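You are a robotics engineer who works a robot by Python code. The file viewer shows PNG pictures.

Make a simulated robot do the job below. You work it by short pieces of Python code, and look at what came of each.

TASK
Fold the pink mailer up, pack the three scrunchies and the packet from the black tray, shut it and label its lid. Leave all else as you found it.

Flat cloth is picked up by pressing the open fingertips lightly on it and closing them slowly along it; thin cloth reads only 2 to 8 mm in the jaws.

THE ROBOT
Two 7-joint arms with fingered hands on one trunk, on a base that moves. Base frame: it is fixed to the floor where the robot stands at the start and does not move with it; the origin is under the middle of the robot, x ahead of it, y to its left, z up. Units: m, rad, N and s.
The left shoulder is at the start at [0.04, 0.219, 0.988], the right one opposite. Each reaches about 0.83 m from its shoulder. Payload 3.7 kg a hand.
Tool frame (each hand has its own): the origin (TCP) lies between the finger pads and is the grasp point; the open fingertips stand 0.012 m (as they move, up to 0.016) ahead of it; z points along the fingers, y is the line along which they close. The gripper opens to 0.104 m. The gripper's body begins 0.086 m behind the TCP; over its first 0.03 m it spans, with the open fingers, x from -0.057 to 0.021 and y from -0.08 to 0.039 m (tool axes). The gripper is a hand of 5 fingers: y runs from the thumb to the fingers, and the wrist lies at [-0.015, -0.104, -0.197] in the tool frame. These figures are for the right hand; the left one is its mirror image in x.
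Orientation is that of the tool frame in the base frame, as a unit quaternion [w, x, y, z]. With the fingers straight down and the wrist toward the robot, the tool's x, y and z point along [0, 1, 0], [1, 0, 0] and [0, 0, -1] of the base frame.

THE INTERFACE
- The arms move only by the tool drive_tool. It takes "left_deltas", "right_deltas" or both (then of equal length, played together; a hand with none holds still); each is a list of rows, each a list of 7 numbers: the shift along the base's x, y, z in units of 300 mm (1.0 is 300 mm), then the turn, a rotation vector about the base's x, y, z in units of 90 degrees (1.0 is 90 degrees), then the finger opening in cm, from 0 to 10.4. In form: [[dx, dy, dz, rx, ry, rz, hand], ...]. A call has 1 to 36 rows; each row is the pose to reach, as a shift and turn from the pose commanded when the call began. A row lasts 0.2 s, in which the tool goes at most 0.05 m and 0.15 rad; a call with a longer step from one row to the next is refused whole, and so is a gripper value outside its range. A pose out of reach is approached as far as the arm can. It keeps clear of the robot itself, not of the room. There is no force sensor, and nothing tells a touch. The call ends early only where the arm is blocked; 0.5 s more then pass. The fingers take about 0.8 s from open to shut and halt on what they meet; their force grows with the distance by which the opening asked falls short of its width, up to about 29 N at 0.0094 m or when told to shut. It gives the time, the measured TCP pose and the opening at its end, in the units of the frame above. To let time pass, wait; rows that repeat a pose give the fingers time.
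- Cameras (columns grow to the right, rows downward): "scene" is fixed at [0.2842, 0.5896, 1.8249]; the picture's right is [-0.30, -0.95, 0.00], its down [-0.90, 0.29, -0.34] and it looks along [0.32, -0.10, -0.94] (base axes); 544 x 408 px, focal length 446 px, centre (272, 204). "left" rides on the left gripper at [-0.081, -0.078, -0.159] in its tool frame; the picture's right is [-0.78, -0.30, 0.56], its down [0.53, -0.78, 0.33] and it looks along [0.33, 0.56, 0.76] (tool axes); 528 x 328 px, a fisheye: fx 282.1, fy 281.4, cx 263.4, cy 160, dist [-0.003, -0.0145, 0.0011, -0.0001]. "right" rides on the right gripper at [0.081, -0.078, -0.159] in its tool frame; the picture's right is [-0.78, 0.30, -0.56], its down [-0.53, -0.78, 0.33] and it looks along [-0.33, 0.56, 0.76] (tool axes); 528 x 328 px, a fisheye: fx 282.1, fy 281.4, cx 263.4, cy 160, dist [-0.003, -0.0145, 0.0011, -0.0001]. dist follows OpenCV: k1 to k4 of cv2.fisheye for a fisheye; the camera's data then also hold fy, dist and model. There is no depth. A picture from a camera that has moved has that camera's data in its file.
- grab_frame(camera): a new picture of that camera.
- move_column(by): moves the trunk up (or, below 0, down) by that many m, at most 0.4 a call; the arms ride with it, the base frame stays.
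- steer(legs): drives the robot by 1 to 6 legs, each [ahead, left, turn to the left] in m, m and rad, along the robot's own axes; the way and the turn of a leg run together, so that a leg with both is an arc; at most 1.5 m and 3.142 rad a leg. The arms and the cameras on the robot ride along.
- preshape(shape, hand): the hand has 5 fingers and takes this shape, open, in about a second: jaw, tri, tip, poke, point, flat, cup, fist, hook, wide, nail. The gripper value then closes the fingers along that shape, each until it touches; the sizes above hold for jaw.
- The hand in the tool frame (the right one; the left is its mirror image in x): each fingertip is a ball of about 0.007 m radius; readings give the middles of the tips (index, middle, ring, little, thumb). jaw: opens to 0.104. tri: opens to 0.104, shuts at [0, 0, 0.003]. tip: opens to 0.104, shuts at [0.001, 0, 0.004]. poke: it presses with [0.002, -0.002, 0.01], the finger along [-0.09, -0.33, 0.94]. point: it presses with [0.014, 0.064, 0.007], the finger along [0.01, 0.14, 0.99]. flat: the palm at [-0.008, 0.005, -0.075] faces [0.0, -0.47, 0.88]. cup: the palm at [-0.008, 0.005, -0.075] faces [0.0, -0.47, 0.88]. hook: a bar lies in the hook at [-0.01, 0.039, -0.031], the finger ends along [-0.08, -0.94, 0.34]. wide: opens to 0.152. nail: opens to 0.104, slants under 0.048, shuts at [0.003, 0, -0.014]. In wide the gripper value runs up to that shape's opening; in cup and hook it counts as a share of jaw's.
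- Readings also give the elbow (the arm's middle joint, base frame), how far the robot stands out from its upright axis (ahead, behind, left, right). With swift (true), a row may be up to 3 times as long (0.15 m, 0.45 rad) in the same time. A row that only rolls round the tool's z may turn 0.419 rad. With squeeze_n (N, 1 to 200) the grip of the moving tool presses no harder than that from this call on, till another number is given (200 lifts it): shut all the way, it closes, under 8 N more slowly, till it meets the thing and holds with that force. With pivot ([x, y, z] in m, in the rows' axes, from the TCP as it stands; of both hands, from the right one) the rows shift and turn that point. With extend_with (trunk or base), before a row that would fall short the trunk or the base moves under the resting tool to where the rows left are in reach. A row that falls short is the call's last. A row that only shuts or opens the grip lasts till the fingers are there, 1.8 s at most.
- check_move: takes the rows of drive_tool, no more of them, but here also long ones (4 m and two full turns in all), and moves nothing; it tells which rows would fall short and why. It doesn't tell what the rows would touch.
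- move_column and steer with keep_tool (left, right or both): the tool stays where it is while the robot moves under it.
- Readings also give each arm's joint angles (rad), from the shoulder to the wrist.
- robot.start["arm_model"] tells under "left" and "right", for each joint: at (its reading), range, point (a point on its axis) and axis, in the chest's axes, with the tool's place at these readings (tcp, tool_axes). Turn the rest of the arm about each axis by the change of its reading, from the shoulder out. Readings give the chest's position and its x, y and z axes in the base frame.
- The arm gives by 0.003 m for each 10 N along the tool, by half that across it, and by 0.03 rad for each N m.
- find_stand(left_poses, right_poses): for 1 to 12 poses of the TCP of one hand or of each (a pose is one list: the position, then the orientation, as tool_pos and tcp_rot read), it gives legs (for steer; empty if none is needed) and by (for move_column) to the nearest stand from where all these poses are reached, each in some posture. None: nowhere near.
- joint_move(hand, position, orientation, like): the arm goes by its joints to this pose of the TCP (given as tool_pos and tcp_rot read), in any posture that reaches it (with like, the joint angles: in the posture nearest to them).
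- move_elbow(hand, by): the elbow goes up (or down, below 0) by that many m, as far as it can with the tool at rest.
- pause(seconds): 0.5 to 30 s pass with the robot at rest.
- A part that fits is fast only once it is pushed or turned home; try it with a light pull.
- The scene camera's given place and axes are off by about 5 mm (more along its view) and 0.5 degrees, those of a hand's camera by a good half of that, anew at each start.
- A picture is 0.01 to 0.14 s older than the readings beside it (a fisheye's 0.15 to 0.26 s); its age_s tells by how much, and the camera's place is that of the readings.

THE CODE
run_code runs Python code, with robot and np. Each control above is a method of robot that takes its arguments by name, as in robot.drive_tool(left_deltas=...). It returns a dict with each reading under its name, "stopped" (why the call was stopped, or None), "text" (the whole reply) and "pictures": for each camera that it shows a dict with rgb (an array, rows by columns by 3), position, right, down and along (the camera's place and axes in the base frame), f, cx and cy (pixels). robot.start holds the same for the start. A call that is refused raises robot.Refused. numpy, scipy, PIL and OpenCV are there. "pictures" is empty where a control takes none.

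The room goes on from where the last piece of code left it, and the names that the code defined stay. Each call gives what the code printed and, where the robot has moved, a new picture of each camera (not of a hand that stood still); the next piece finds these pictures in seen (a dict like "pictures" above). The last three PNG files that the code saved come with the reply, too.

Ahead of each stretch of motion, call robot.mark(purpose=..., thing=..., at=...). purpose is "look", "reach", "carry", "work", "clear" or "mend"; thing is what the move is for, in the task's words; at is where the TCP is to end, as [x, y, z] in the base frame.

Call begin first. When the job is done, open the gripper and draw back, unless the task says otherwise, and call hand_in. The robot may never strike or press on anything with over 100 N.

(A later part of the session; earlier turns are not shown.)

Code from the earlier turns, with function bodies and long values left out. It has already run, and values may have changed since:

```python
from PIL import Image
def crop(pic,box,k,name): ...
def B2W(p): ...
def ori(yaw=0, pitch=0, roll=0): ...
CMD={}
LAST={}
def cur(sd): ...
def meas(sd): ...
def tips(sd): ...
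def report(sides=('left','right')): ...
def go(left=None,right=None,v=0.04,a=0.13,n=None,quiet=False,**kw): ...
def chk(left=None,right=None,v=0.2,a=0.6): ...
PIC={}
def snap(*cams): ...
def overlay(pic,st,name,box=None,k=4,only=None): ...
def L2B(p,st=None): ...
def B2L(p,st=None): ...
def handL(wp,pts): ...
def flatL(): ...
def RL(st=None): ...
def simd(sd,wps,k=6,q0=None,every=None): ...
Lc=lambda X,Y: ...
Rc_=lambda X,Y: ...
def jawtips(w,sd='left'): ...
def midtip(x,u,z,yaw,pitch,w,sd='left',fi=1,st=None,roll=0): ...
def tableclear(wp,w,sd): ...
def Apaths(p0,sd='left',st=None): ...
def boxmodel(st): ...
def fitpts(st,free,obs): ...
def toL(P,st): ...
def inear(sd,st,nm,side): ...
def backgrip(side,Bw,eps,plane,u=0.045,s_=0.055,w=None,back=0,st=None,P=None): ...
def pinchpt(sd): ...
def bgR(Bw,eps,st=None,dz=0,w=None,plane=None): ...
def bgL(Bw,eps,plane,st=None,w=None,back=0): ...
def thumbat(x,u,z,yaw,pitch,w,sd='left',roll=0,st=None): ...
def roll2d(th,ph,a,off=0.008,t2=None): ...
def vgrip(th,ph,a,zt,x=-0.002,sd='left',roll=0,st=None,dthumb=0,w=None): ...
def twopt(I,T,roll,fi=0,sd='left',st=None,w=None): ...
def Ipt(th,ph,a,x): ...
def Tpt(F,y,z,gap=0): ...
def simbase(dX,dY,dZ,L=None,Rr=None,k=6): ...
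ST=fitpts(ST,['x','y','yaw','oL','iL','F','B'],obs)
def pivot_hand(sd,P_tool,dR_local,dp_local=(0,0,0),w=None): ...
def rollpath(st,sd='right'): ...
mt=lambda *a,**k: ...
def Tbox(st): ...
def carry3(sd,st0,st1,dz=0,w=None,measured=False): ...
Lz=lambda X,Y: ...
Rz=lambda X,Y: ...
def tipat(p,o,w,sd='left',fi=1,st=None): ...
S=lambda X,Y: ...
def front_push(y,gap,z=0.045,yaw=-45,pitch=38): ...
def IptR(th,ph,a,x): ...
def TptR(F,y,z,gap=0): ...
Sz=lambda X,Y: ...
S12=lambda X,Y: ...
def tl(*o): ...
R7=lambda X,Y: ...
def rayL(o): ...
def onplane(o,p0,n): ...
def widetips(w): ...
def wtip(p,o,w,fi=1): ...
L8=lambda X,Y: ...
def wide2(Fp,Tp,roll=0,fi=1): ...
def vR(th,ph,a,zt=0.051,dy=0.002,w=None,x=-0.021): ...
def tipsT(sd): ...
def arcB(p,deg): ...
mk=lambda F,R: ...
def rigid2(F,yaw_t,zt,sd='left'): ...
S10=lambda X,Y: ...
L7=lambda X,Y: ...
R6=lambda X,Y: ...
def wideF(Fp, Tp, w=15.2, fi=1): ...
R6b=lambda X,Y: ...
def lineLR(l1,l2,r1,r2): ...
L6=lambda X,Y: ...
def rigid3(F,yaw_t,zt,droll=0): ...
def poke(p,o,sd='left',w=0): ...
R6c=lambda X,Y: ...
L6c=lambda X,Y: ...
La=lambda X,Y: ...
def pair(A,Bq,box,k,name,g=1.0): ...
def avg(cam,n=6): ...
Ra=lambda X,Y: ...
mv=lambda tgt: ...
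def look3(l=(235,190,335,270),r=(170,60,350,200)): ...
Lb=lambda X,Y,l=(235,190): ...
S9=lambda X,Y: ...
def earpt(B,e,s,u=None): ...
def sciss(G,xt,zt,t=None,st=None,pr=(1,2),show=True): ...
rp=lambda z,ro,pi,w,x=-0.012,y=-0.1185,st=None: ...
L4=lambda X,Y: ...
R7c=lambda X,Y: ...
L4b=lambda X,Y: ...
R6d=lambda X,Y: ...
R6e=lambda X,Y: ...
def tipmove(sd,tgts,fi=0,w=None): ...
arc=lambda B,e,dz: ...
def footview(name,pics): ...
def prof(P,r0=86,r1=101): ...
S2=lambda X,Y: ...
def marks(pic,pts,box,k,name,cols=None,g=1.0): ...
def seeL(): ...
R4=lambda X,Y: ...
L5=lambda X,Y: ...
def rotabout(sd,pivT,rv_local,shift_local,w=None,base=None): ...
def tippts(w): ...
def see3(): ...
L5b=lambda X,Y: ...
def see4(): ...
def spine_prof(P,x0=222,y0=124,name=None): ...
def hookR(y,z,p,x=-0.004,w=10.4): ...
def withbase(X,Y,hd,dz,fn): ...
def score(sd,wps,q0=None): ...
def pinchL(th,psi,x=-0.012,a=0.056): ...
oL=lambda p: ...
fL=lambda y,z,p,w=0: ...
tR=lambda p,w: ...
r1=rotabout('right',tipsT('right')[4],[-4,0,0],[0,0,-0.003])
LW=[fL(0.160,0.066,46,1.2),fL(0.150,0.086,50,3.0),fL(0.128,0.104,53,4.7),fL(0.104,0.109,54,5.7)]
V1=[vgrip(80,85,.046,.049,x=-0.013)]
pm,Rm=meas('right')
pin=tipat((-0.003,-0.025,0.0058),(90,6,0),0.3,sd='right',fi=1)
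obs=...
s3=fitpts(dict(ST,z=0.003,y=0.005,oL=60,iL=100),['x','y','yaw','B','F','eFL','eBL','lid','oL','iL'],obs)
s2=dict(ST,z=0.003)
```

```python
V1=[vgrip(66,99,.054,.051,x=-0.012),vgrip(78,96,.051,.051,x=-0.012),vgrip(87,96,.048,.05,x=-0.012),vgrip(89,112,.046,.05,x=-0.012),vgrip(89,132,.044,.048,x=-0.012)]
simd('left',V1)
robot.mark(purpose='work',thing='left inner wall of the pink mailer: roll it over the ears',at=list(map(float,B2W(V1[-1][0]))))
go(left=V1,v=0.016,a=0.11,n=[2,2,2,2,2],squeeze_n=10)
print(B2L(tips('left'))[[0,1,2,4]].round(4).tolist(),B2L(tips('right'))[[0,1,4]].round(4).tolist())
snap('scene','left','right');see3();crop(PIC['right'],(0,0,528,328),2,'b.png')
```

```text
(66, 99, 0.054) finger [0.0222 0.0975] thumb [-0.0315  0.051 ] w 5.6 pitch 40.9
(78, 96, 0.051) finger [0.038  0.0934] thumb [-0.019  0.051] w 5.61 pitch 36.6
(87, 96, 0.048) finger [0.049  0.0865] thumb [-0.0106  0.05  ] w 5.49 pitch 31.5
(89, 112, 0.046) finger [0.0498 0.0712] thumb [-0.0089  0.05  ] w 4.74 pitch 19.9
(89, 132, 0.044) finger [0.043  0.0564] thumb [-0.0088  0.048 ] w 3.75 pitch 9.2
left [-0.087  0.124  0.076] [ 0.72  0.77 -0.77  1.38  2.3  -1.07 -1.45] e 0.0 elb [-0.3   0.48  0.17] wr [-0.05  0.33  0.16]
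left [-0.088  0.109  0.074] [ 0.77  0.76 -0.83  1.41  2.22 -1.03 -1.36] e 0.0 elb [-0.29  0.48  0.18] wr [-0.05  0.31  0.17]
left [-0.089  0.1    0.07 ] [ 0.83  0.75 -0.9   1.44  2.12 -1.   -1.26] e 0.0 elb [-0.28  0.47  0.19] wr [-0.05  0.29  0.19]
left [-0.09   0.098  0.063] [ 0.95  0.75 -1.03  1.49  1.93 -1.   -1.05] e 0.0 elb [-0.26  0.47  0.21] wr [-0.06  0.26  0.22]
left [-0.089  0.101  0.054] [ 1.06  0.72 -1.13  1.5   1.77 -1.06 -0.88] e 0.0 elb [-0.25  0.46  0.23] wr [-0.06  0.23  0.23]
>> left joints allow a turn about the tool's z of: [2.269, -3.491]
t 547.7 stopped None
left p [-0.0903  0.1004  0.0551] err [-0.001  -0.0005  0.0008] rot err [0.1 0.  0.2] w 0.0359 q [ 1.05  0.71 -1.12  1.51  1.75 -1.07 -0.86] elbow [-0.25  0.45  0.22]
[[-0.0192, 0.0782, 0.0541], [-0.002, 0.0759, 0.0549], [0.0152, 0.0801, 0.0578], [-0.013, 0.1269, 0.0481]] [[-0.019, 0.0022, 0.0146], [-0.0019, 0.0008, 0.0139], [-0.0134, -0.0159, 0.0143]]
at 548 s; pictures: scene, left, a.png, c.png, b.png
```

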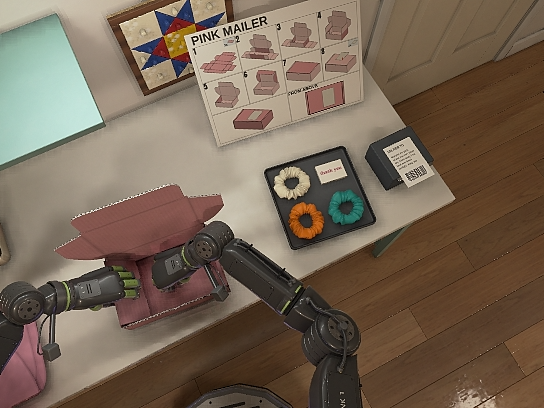

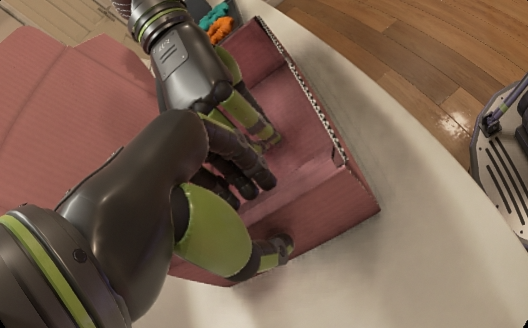

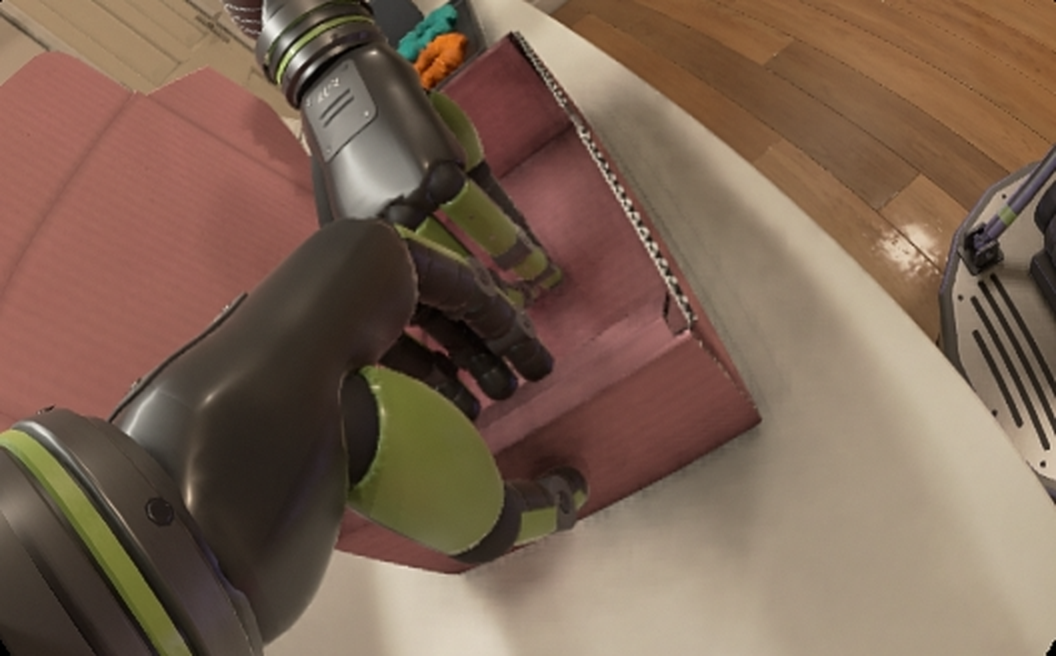

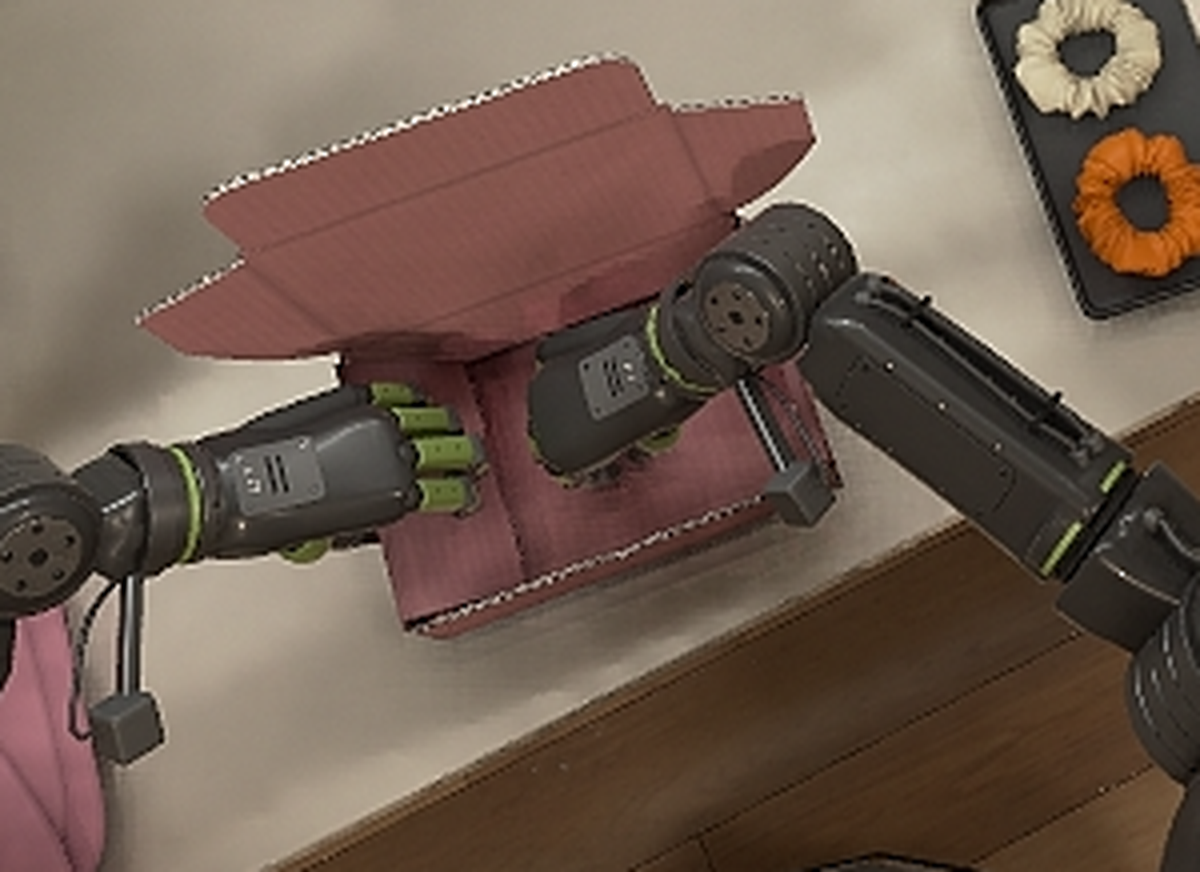

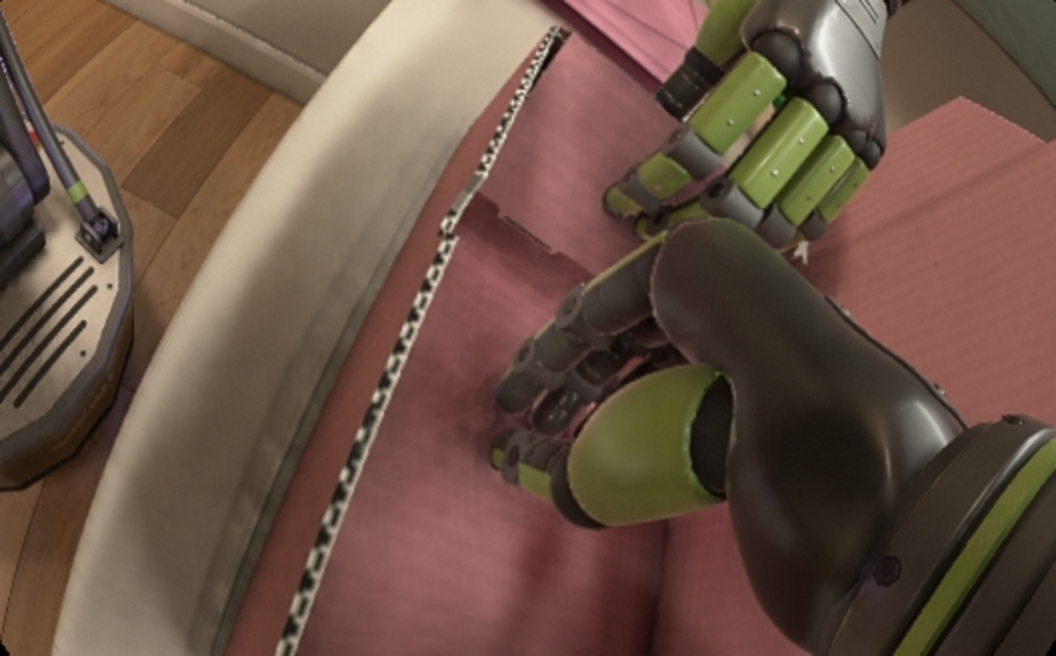

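```python
V1=[vgrip(89,150,.045,.043,x=-0.016),vgrip(90,166,.047,.036,x=-0.020)]
fin=(L2B([-0.024,0.1168,0.033]),RL()@ori(-90,2,0),0)
robot.mark(purpose='work',thing='left inner wall of the pink mailer: press it out against the ears',at=list(map(float,B2W(fin[0]))))
go(left=V1+[fin,fin],v=0.016,a=0.11,n=[2,2,1,3],squeeze_n=18)
print(B2L(tips('left')).round(4).tolist(),LAST['left_width'],B2L(tips('right'))[[0,1,4]].round(4).tolist())
snap('scene','left','right');see3();crop(PIC['right'],(210,0,400,130),6,'b.png')
```

```text
(89, 150, 0.045) finger [0.035  0.0438] thumb [-0.0088  0.043 ] w 2.87 pitch 1.1
(90, 166, 0.047) finger [0.0256 0.0336] thumb [-0.008  0.036] w 1.87 pitch -4.0
>> left joints allow a turn about the tool's z of: [2.269, -3.316]
t 550.3 stopped None
left p [-0.0945  0.1149  0.0376] err [ 0.0051 -0.0018  0.0046] rot err [ 0.1 -0.5  0.4] w 0.0178 q [ 1.08  0.72 -1.19  1.54  1.66 -1.08 -0.8 ] elbow [-0.25  0.46  0.23]
[[-0.0248, 0.1044, 0.0362], [-0.0071, 0.1033, 0.037], [0.0083, 0.1025, 0.039], [0.0241, 0.1033, 0.0504], [-0.0179, 0.127, 0.0358]] 0.0178 [[-0.0191, 0.0025, 0.0144], [-0.002, 0.0011, 0.0137], [-0.0131, -0.0174, 0.0132]]
at 550 s; pictures: scene, left, a.png, c.png, b.png
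```

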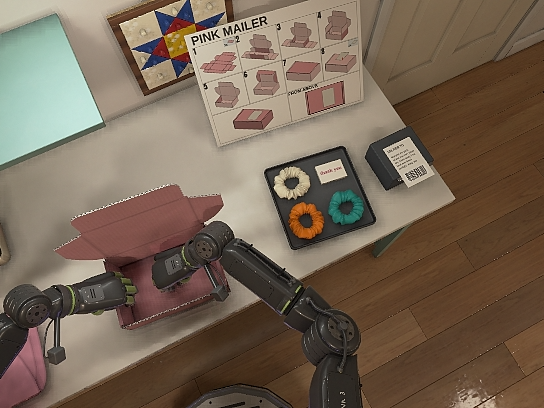

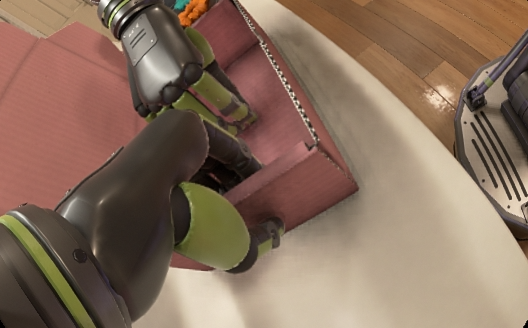

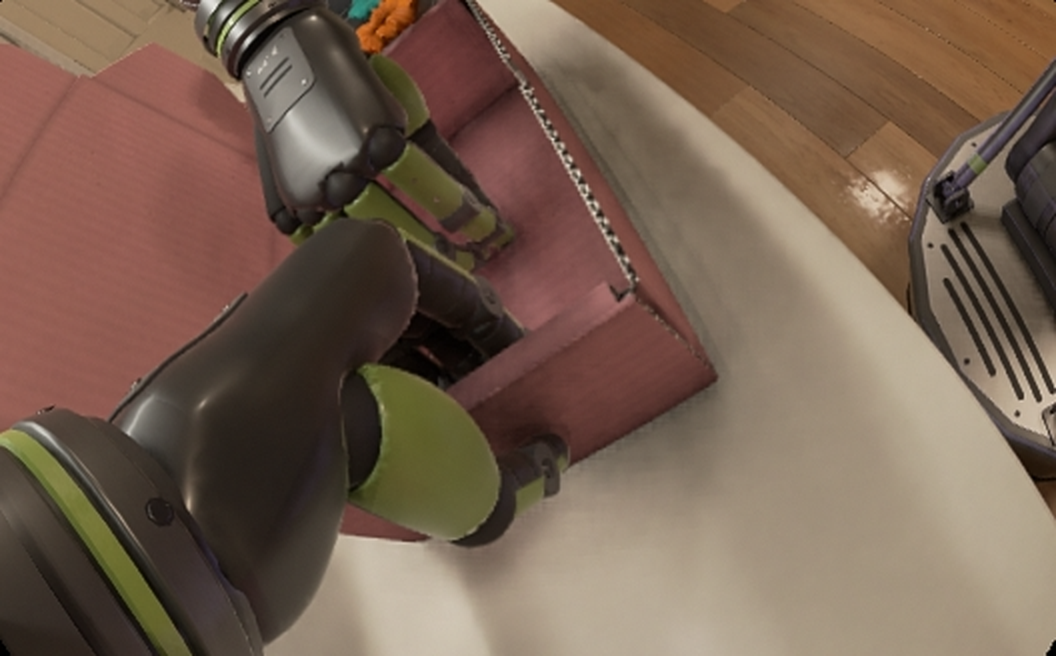

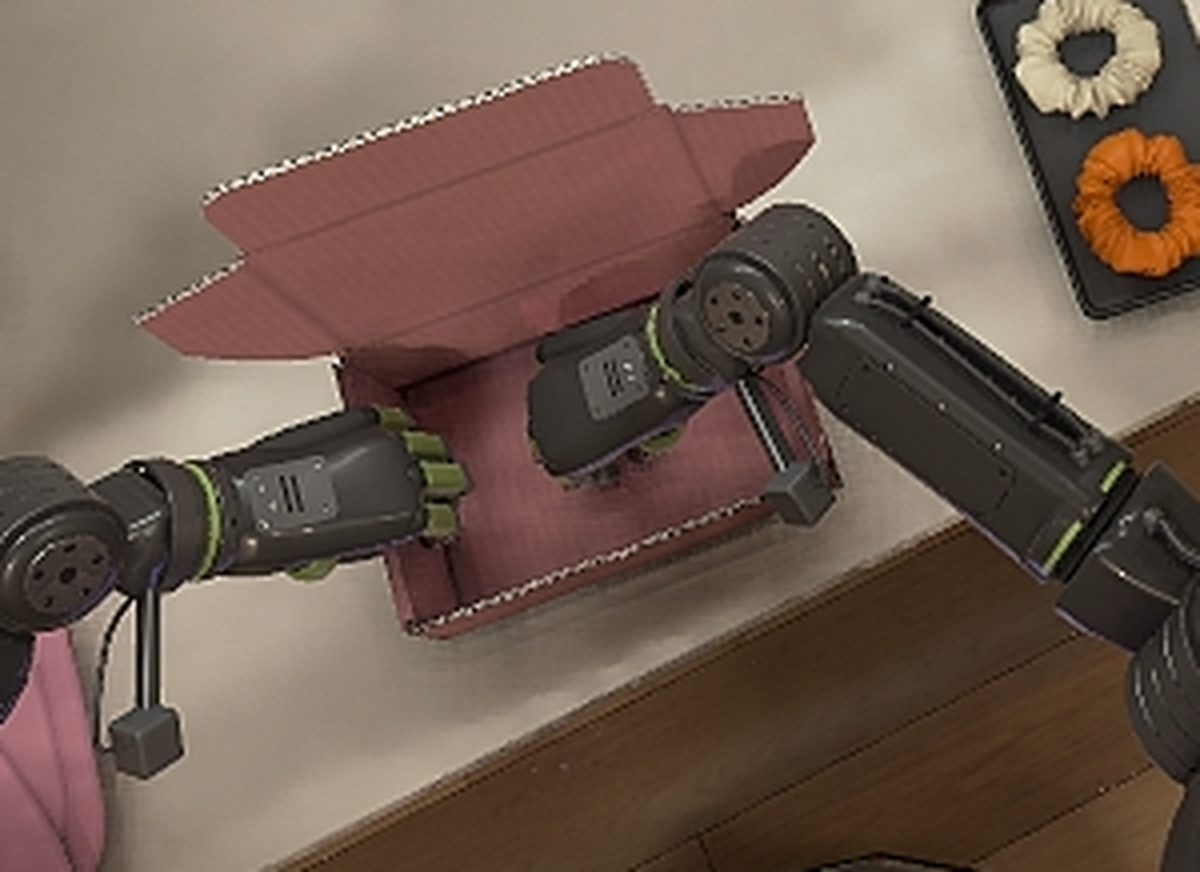

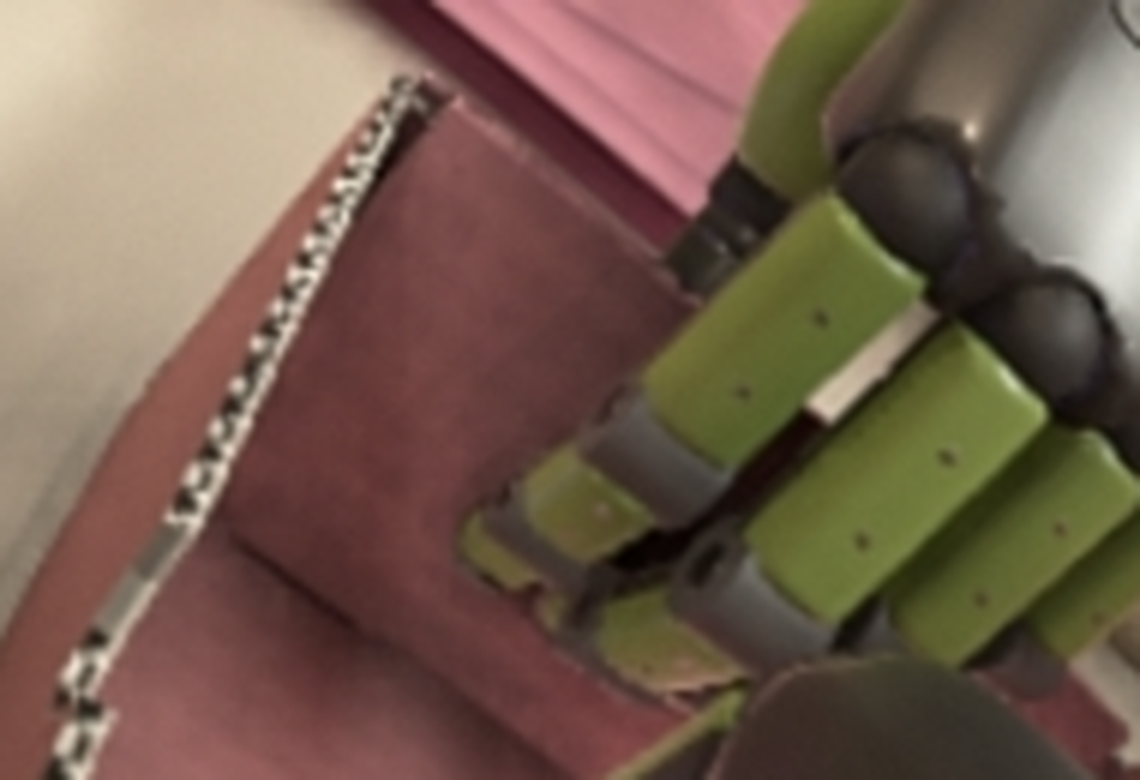

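```python
snap('scene','left','right')
see3()
report() if callable(report) else None
print(CMD)
import inspect,linecache
```

```text
t 550.3 stopped None
left p [-0.0945  0.1149  0.0376] err [ 0.0051 -0.0018  0.0046] rot err [ 0.1 -0.5  0.4] w 0.0178 q [ 1.08  0.72 -1.19  1.54  1.66 -1.08 -0.8 ] elbow [-0.25  0.46  0.23]
right p [-0.1017 -0.0081  0.0171] err [ 0.0023 -0.0008  0.0082] rot err [-0.2 -0.3  0.1] w 0.004 q [ 1.06  0.32 -1.11  1.15  1.66 -1.21 -1.09] elbow [-0.37 -0.25  0.2 ]
{'left': [array([0.5059, 0.8797, 0.792 ]), array([[ 0.9984,  0.0558,  0.0019],
       [ 0.0558, -0.9978, -0.0348],
       [ 0.    ,  0.0349, -0.9994]]), 0.0], 'right': [array([0.5212, 0.7566, 0.7679]), array([[-0.9996, -0.0272, -0.0029],
       [-0.0274,  0.9941,  0.1045],
       [ 0.    ,  0.1045, -0.9945]]), 0.3]}
at 550 s; pictures: a.png, b.png, c.png
```

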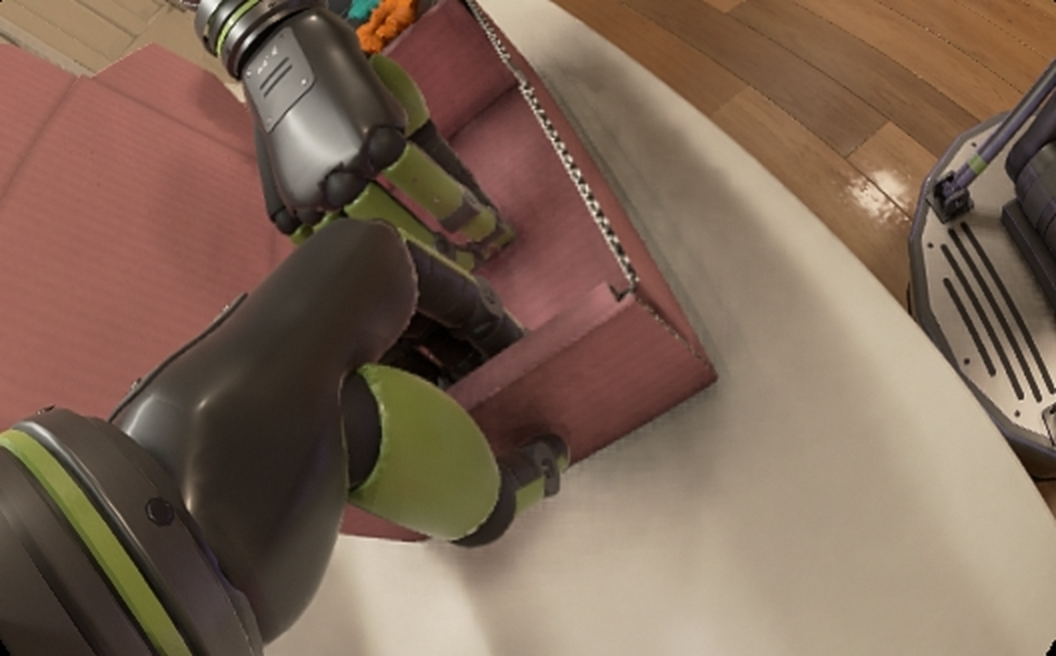

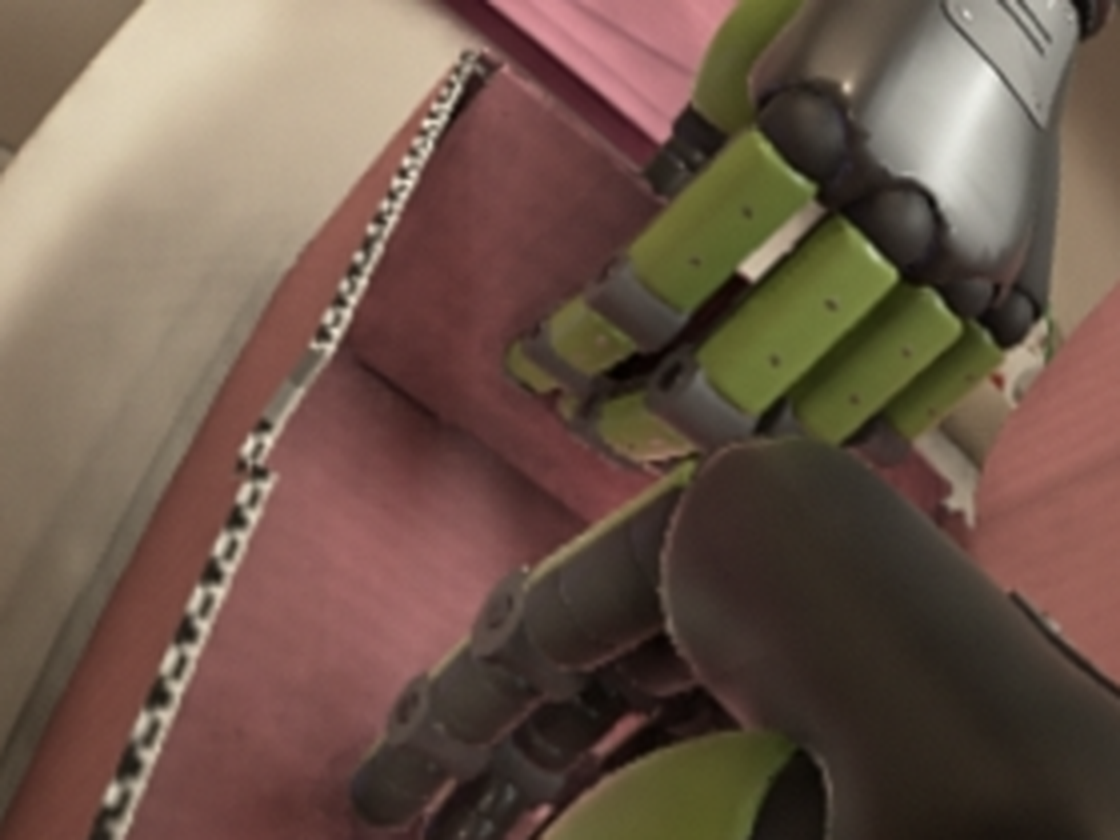

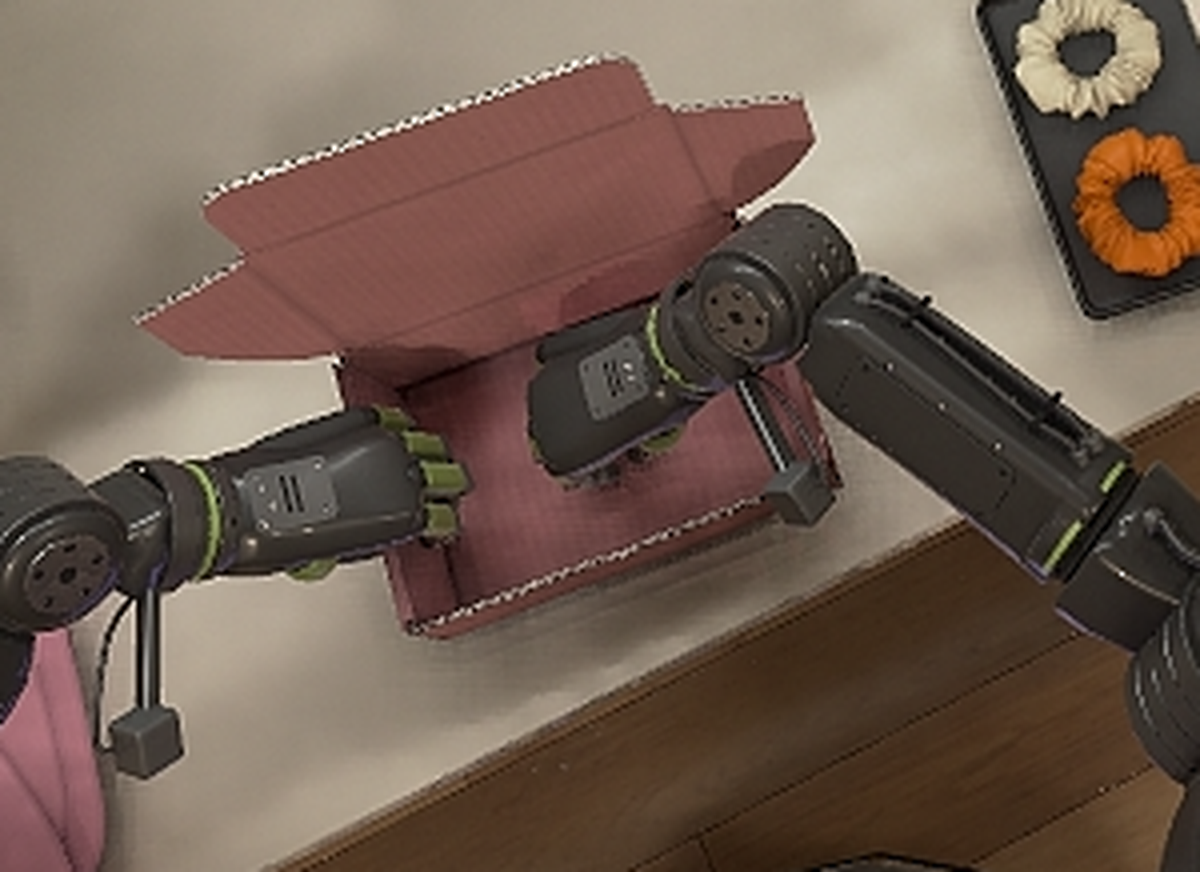

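```python
keys=sorted([k for k in linecache.cache if k.startswith('code')],key=lambda k:int(k[4:]))
crop(PIC['right'],(230,0,340,140),8,'a.png');crop(PIC['left'],(210,120,370,260),7,'b.png');crop(PIC['scene'],(90,245,160,335),10,'c.png')
print(B2L(tips('left')).round(4));print(B2L(tips('right')).round(4))
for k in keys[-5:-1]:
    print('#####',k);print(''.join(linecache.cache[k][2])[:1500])
```

```text
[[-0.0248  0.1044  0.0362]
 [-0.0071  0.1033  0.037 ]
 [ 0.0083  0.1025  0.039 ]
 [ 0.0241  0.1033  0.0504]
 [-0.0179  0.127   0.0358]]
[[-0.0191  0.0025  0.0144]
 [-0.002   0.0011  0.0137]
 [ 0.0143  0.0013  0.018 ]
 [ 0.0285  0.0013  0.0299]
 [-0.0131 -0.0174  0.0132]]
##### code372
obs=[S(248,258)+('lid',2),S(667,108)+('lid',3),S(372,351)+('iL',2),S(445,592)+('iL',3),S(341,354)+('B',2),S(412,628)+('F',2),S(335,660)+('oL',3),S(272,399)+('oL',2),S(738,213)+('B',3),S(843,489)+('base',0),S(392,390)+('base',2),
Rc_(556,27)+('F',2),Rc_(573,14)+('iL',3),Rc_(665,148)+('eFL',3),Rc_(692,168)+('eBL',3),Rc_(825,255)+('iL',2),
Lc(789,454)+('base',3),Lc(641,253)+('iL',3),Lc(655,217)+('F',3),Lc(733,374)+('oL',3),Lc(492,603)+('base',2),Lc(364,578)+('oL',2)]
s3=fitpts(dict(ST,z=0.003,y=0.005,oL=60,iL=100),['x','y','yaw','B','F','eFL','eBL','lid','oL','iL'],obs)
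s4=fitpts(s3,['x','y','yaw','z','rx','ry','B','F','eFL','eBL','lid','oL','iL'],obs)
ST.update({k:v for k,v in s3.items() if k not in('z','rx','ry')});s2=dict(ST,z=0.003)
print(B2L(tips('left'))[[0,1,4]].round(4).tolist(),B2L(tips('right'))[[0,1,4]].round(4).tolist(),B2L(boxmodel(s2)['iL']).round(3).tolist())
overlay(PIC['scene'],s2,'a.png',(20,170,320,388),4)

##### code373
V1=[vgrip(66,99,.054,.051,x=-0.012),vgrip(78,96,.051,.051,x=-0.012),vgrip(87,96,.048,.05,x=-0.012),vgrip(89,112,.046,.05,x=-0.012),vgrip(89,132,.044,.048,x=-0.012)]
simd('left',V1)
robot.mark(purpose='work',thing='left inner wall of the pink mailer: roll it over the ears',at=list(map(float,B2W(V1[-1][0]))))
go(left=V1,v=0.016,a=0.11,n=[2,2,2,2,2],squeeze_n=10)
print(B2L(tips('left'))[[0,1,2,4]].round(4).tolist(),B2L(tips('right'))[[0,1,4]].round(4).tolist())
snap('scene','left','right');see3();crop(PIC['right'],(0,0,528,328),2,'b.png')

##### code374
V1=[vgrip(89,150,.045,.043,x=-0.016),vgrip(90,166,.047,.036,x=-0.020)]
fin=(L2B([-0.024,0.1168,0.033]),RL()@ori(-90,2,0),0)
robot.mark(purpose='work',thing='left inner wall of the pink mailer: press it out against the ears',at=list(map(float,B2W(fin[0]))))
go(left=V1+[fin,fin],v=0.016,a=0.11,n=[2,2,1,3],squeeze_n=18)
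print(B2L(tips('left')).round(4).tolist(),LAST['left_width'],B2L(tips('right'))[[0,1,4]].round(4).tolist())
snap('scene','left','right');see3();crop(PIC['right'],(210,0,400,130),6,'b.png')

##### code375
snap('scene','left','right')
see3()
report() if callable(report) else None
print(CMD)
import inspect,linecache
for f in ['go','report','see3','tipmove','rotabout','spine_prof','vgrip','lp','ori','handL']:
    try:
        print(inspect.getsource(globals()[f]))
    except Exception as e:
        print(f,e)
at 550 s; pictures: a.png, b.png, c.png
```

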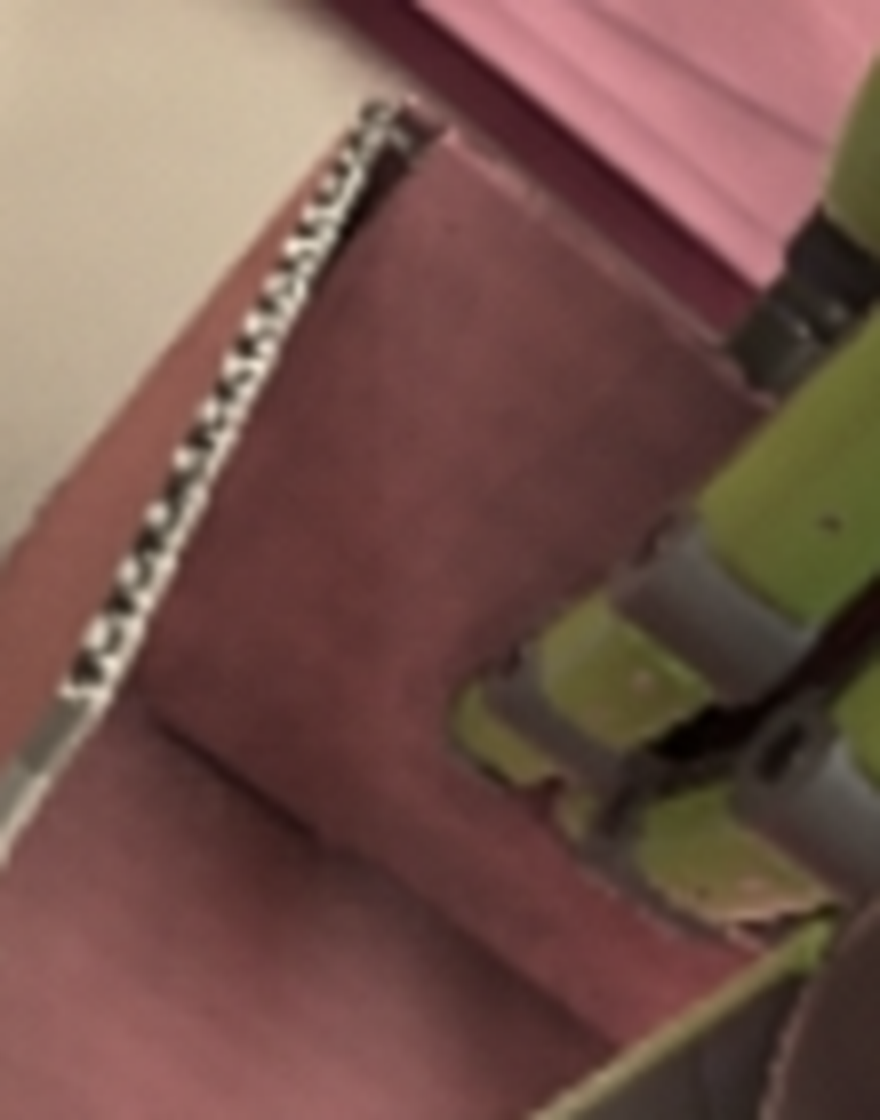

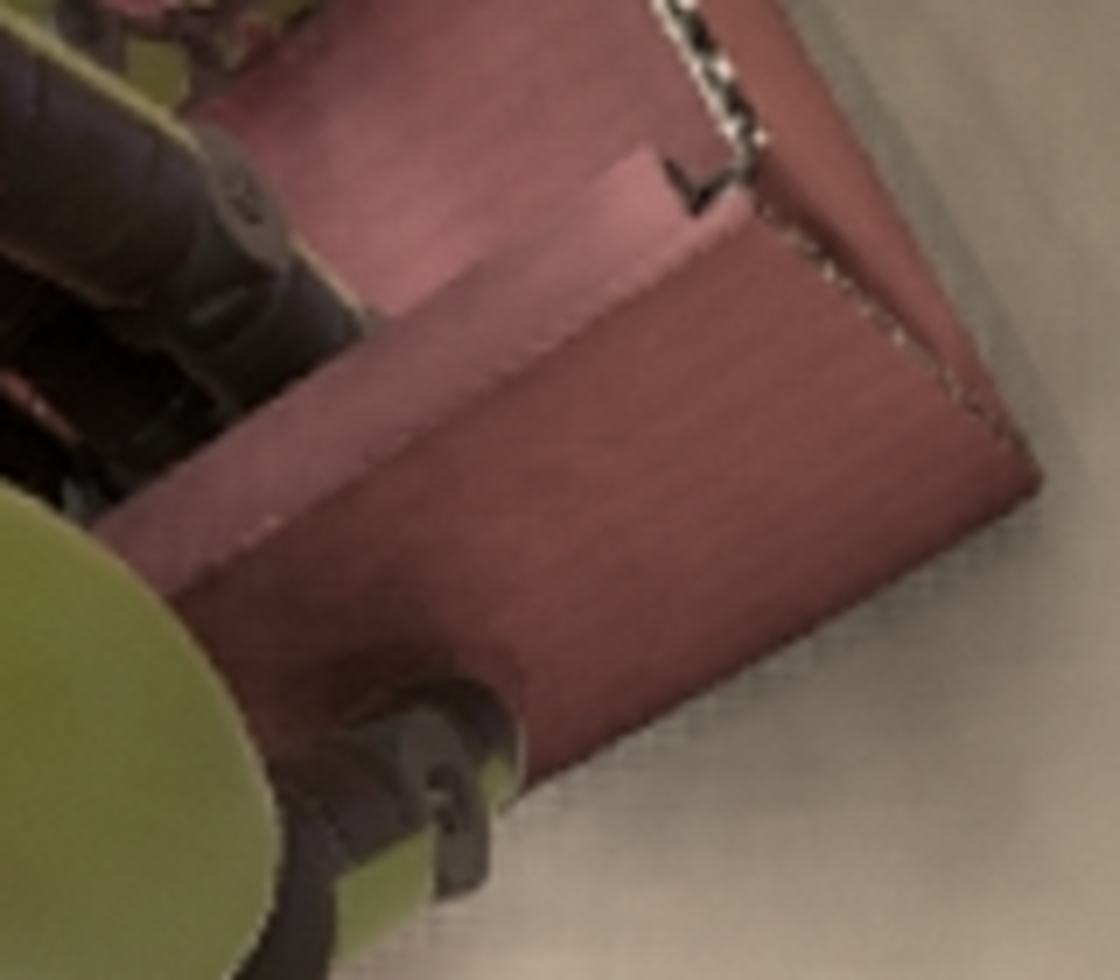

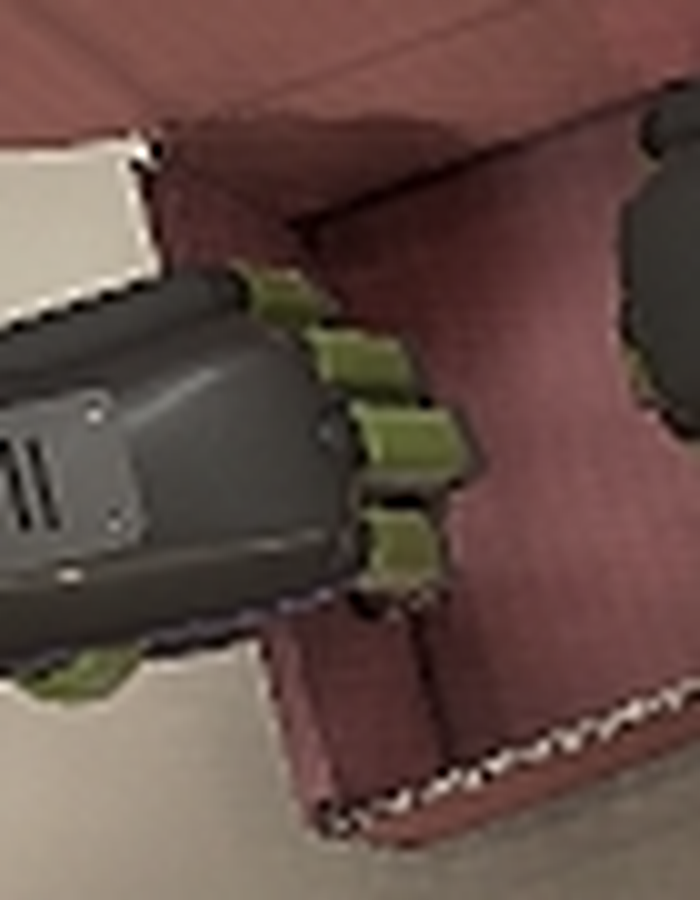

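```python
pre=dict(PIC)
cl=cur('left')
r1=(L2B([-0.031,0.1175,0.022]),RL()@ori(-92,9,-9),0)
r2=(L2B([-0.035,0.1175,0.021]),RL()@ori(-92,12,-18),0)
simd('left',[r1,r2]);chk(left=[r1,r2])
pz=(r2[0]+RL()@[-0.004,-0.002,-0.02],r2[1],0);simd('left',[r2,pz])
robot.mark(purpose='work',thing='top of the left inner wall of the pink mailer: lay the palm on it',at=list(map(float,B2W(r2[0]))))
go(left=[r1,r2],n=[4,3],squeeze_n=8)
print(B2L(tips('left')).round(4).tolist(),LAST['left_width'],B2L(tips('right'))[[0,1,4]].round(4).tolist())
snap('scene','left','right');see3()
```

```text
left [-0.107  0.118  0.022] [ 1.    0.69 -1.13  1.38  1.89 -1.16 -0.98] e 0.0 elb [-0.25  0.45  0.21] wr [-0.05  0.24  0.2 ]
left [-0.111  0.118  0.021] [ 1.    0.64 -1.11  1.24  2.   -1.26 -1.  ] e 0.0 elb [-0.25  0.44  0.21] wr [-0.02  0.25  0.18]
every row is in reach
left fingertips at the last pose, as now bent (base frame): [[0.49, 0.868, 0.781], [0.507, 0.868, 0.777], [0.523, 0.868, 0.774], [0.541, 0.871, 0.78], [0.495, 0.89, 0.776]]
left [-0.111  0.118  0.021] [ 0.99  0.64 -1.1   1.24  2.   -1.26 -1.  ] e 0.0 elb [-0.25  0.44  0.21] wr [-0.02  0.25  0.18]
left [-0.115  0.117  0.001] [ 0.96  0.63 -1.11  1.22  1.99 -1.24 -1.03] e 0.0 elb [-0.25  0.43  0.2 ] wr [-0.03  0.25  0.16]
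>> left joints allow a turn about the tool's z of: [1.047, -4.014]
t 552.1 stopped None
left p [-0.1096  0.1169  0.0236] err [ 0.0009 -0.0016  0.0026] rot err [ 0.2 -0.9 -0.2] w 0.0137 q [ 1.    0.64 -1.1   1.25  1.98 -1.25 -0.98] elbow [-0.25  0.44  0.21]
[[-0.0403, 0.1058, 0.0235], [-0.0238, 0.1045, 0.0202], [-0.0078, 0.1031, 0.0179], [0.0109, 0.1059, 0.0244], [-0.0353, 0.1278, 0.0193]] 0.0137 [[-0.0194, 0.0019, 0.0142], [-0.0024, 0.0005, 0.0135], [-0.0133, -0.0172, 0.0133]]
at 552 s; pictures: scene, left, a.png, b.png, c.png
```

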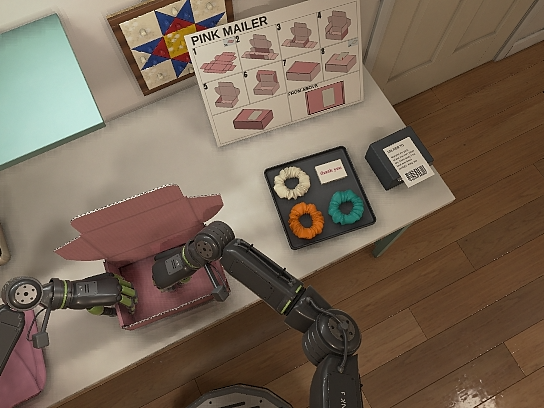

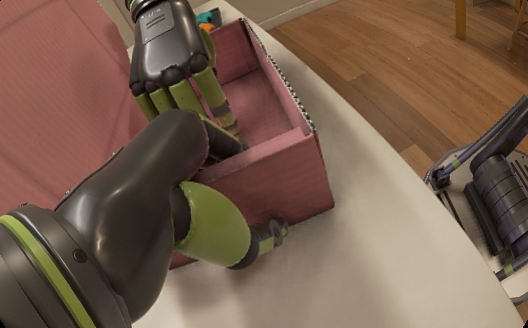

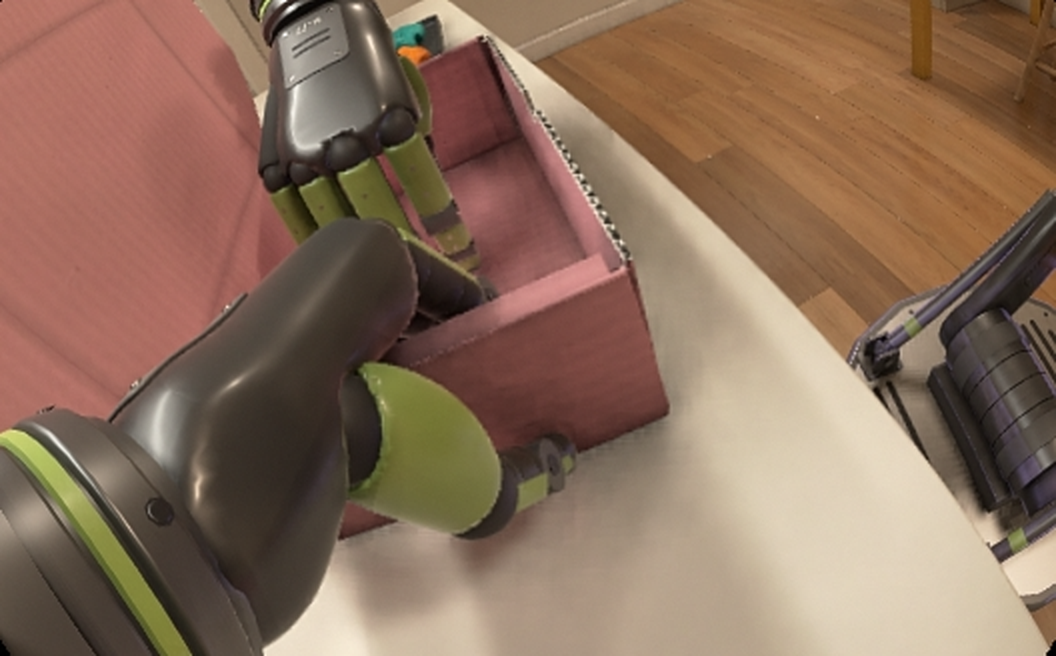

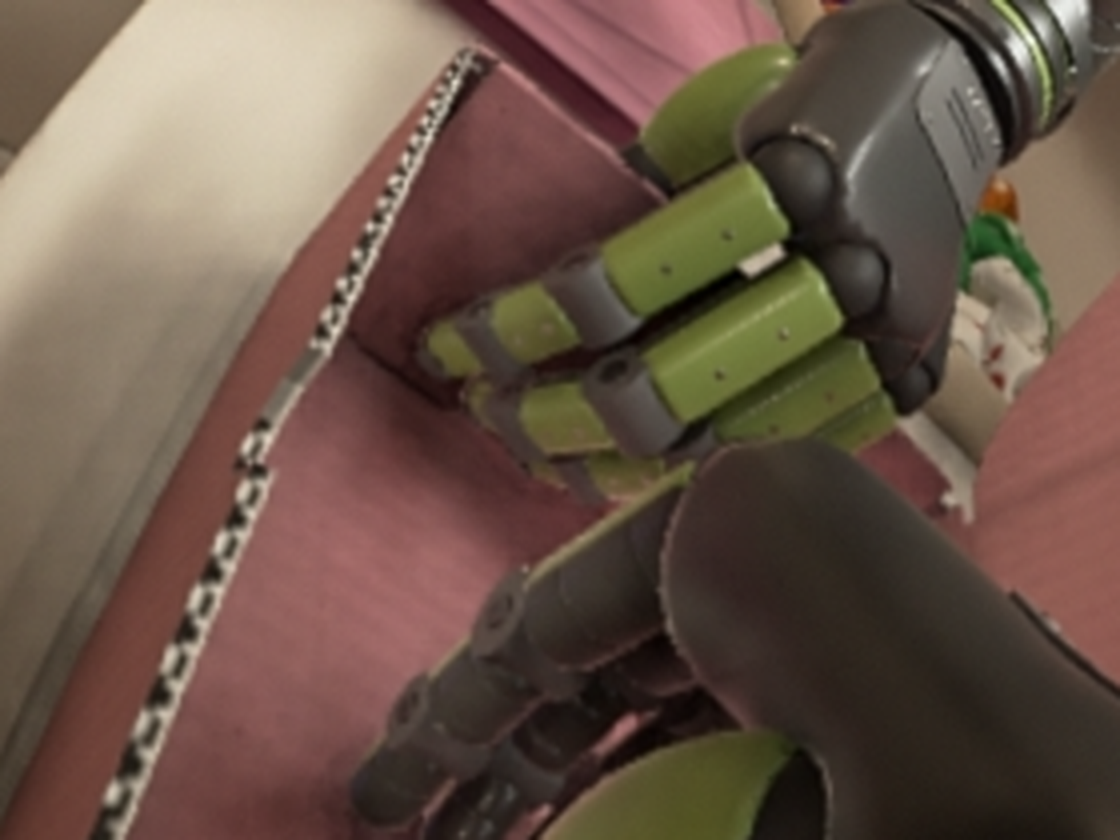

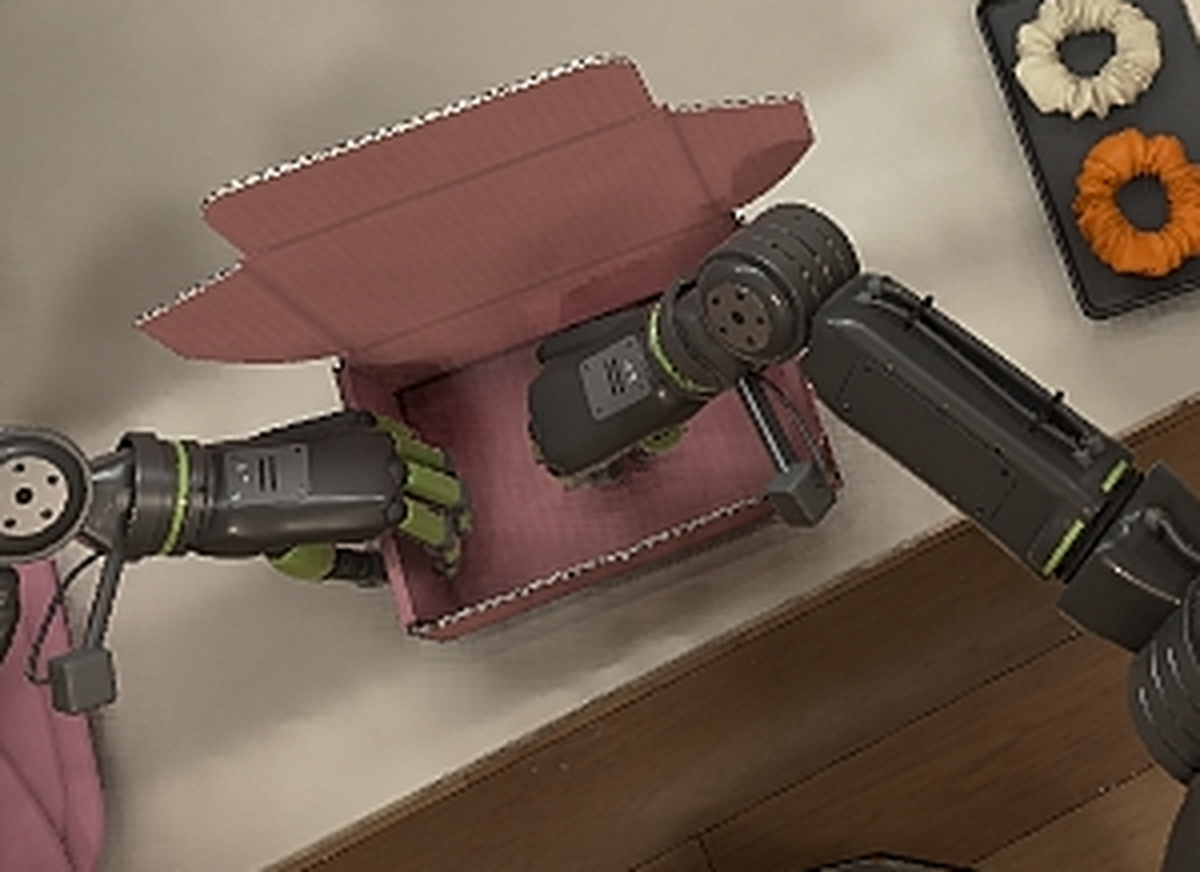

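```python
mid_=dict(PIC)
cl=cur('left')
palmL=[0.048,0.018,-0.068]
robot.mark(purpose='work',thing='left inner wall of the pink mailer: press it out against the ears and its top down',at=list(map(float,B2W(cl[0]+[0,0,-0.008]))))
p1=(cl[0]+RL()@[0.0,-0.0005,-0.007],cl[1],0)
go(left=[cl,p1],n=[2,3],squeeze_n=28)
print(B2L(tips('left')).round(4).tolist(),LAST['left_width'],B2L(tips('right'))[[0,1,4]].round(4).tolist())
snap('scene','left','right');now=dict(PIC)
def trio(Ps,box,k,name,g=1.0):
    ims=[]
    for P in Ps:
        im=P['rgb'].astype(float)[box[1]:box[3],box[0]:box[2]];im=255*(im/255)**g
        ims.append(np.array(Image.fromarray(im.astype('uint8')).resize(((box[2]-box[0])*k,(box[3]-box[1])*k),Image.BICUBIC)))
    Image.fromarray(np.hstack(ims)).save(name)
trio([pre['right'],mid_['right'],now['right']],(235,0,325,125),5,'a.png',0.8)
pair(mid_['left'],now['left'],(250,105,335,165),8,'b.png',0.8)
crop(PIC['scene'],(20,170,320,388),4,'c.png')
```

```text
>> left joints allow a turn about the tool's z of: [1.047, -4.014]
t 553.3 stopped None
left p [-0.1097  0.116   0.0226] err [ 0.0008 -0.002   0.0086] rot err [-0.  -1.1 -0.8] w 0.0091 q [ 1.    0.63 -1.1   1.24  1.98 -1.27 -1.  ] elbow [-0.25  0.44  0.21]
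[[-0.0391, 0.1056, 0.0227], [-0.0231, 0.1053, 0.0204], [-0.0084, 0.1052, 0.0178], [0.0107, 0.1062, 0.024], [-0.0353, 0.1244, 0.0189]] 0.0091 [[-0.0208, 0.0028, 0.0148], [-0.0037, 0.0014, 0.0142], [-0.0152, -0.0169, 0.0129]]
at 553 s; pictures: scene, left, a.png, b.png, c.png
```

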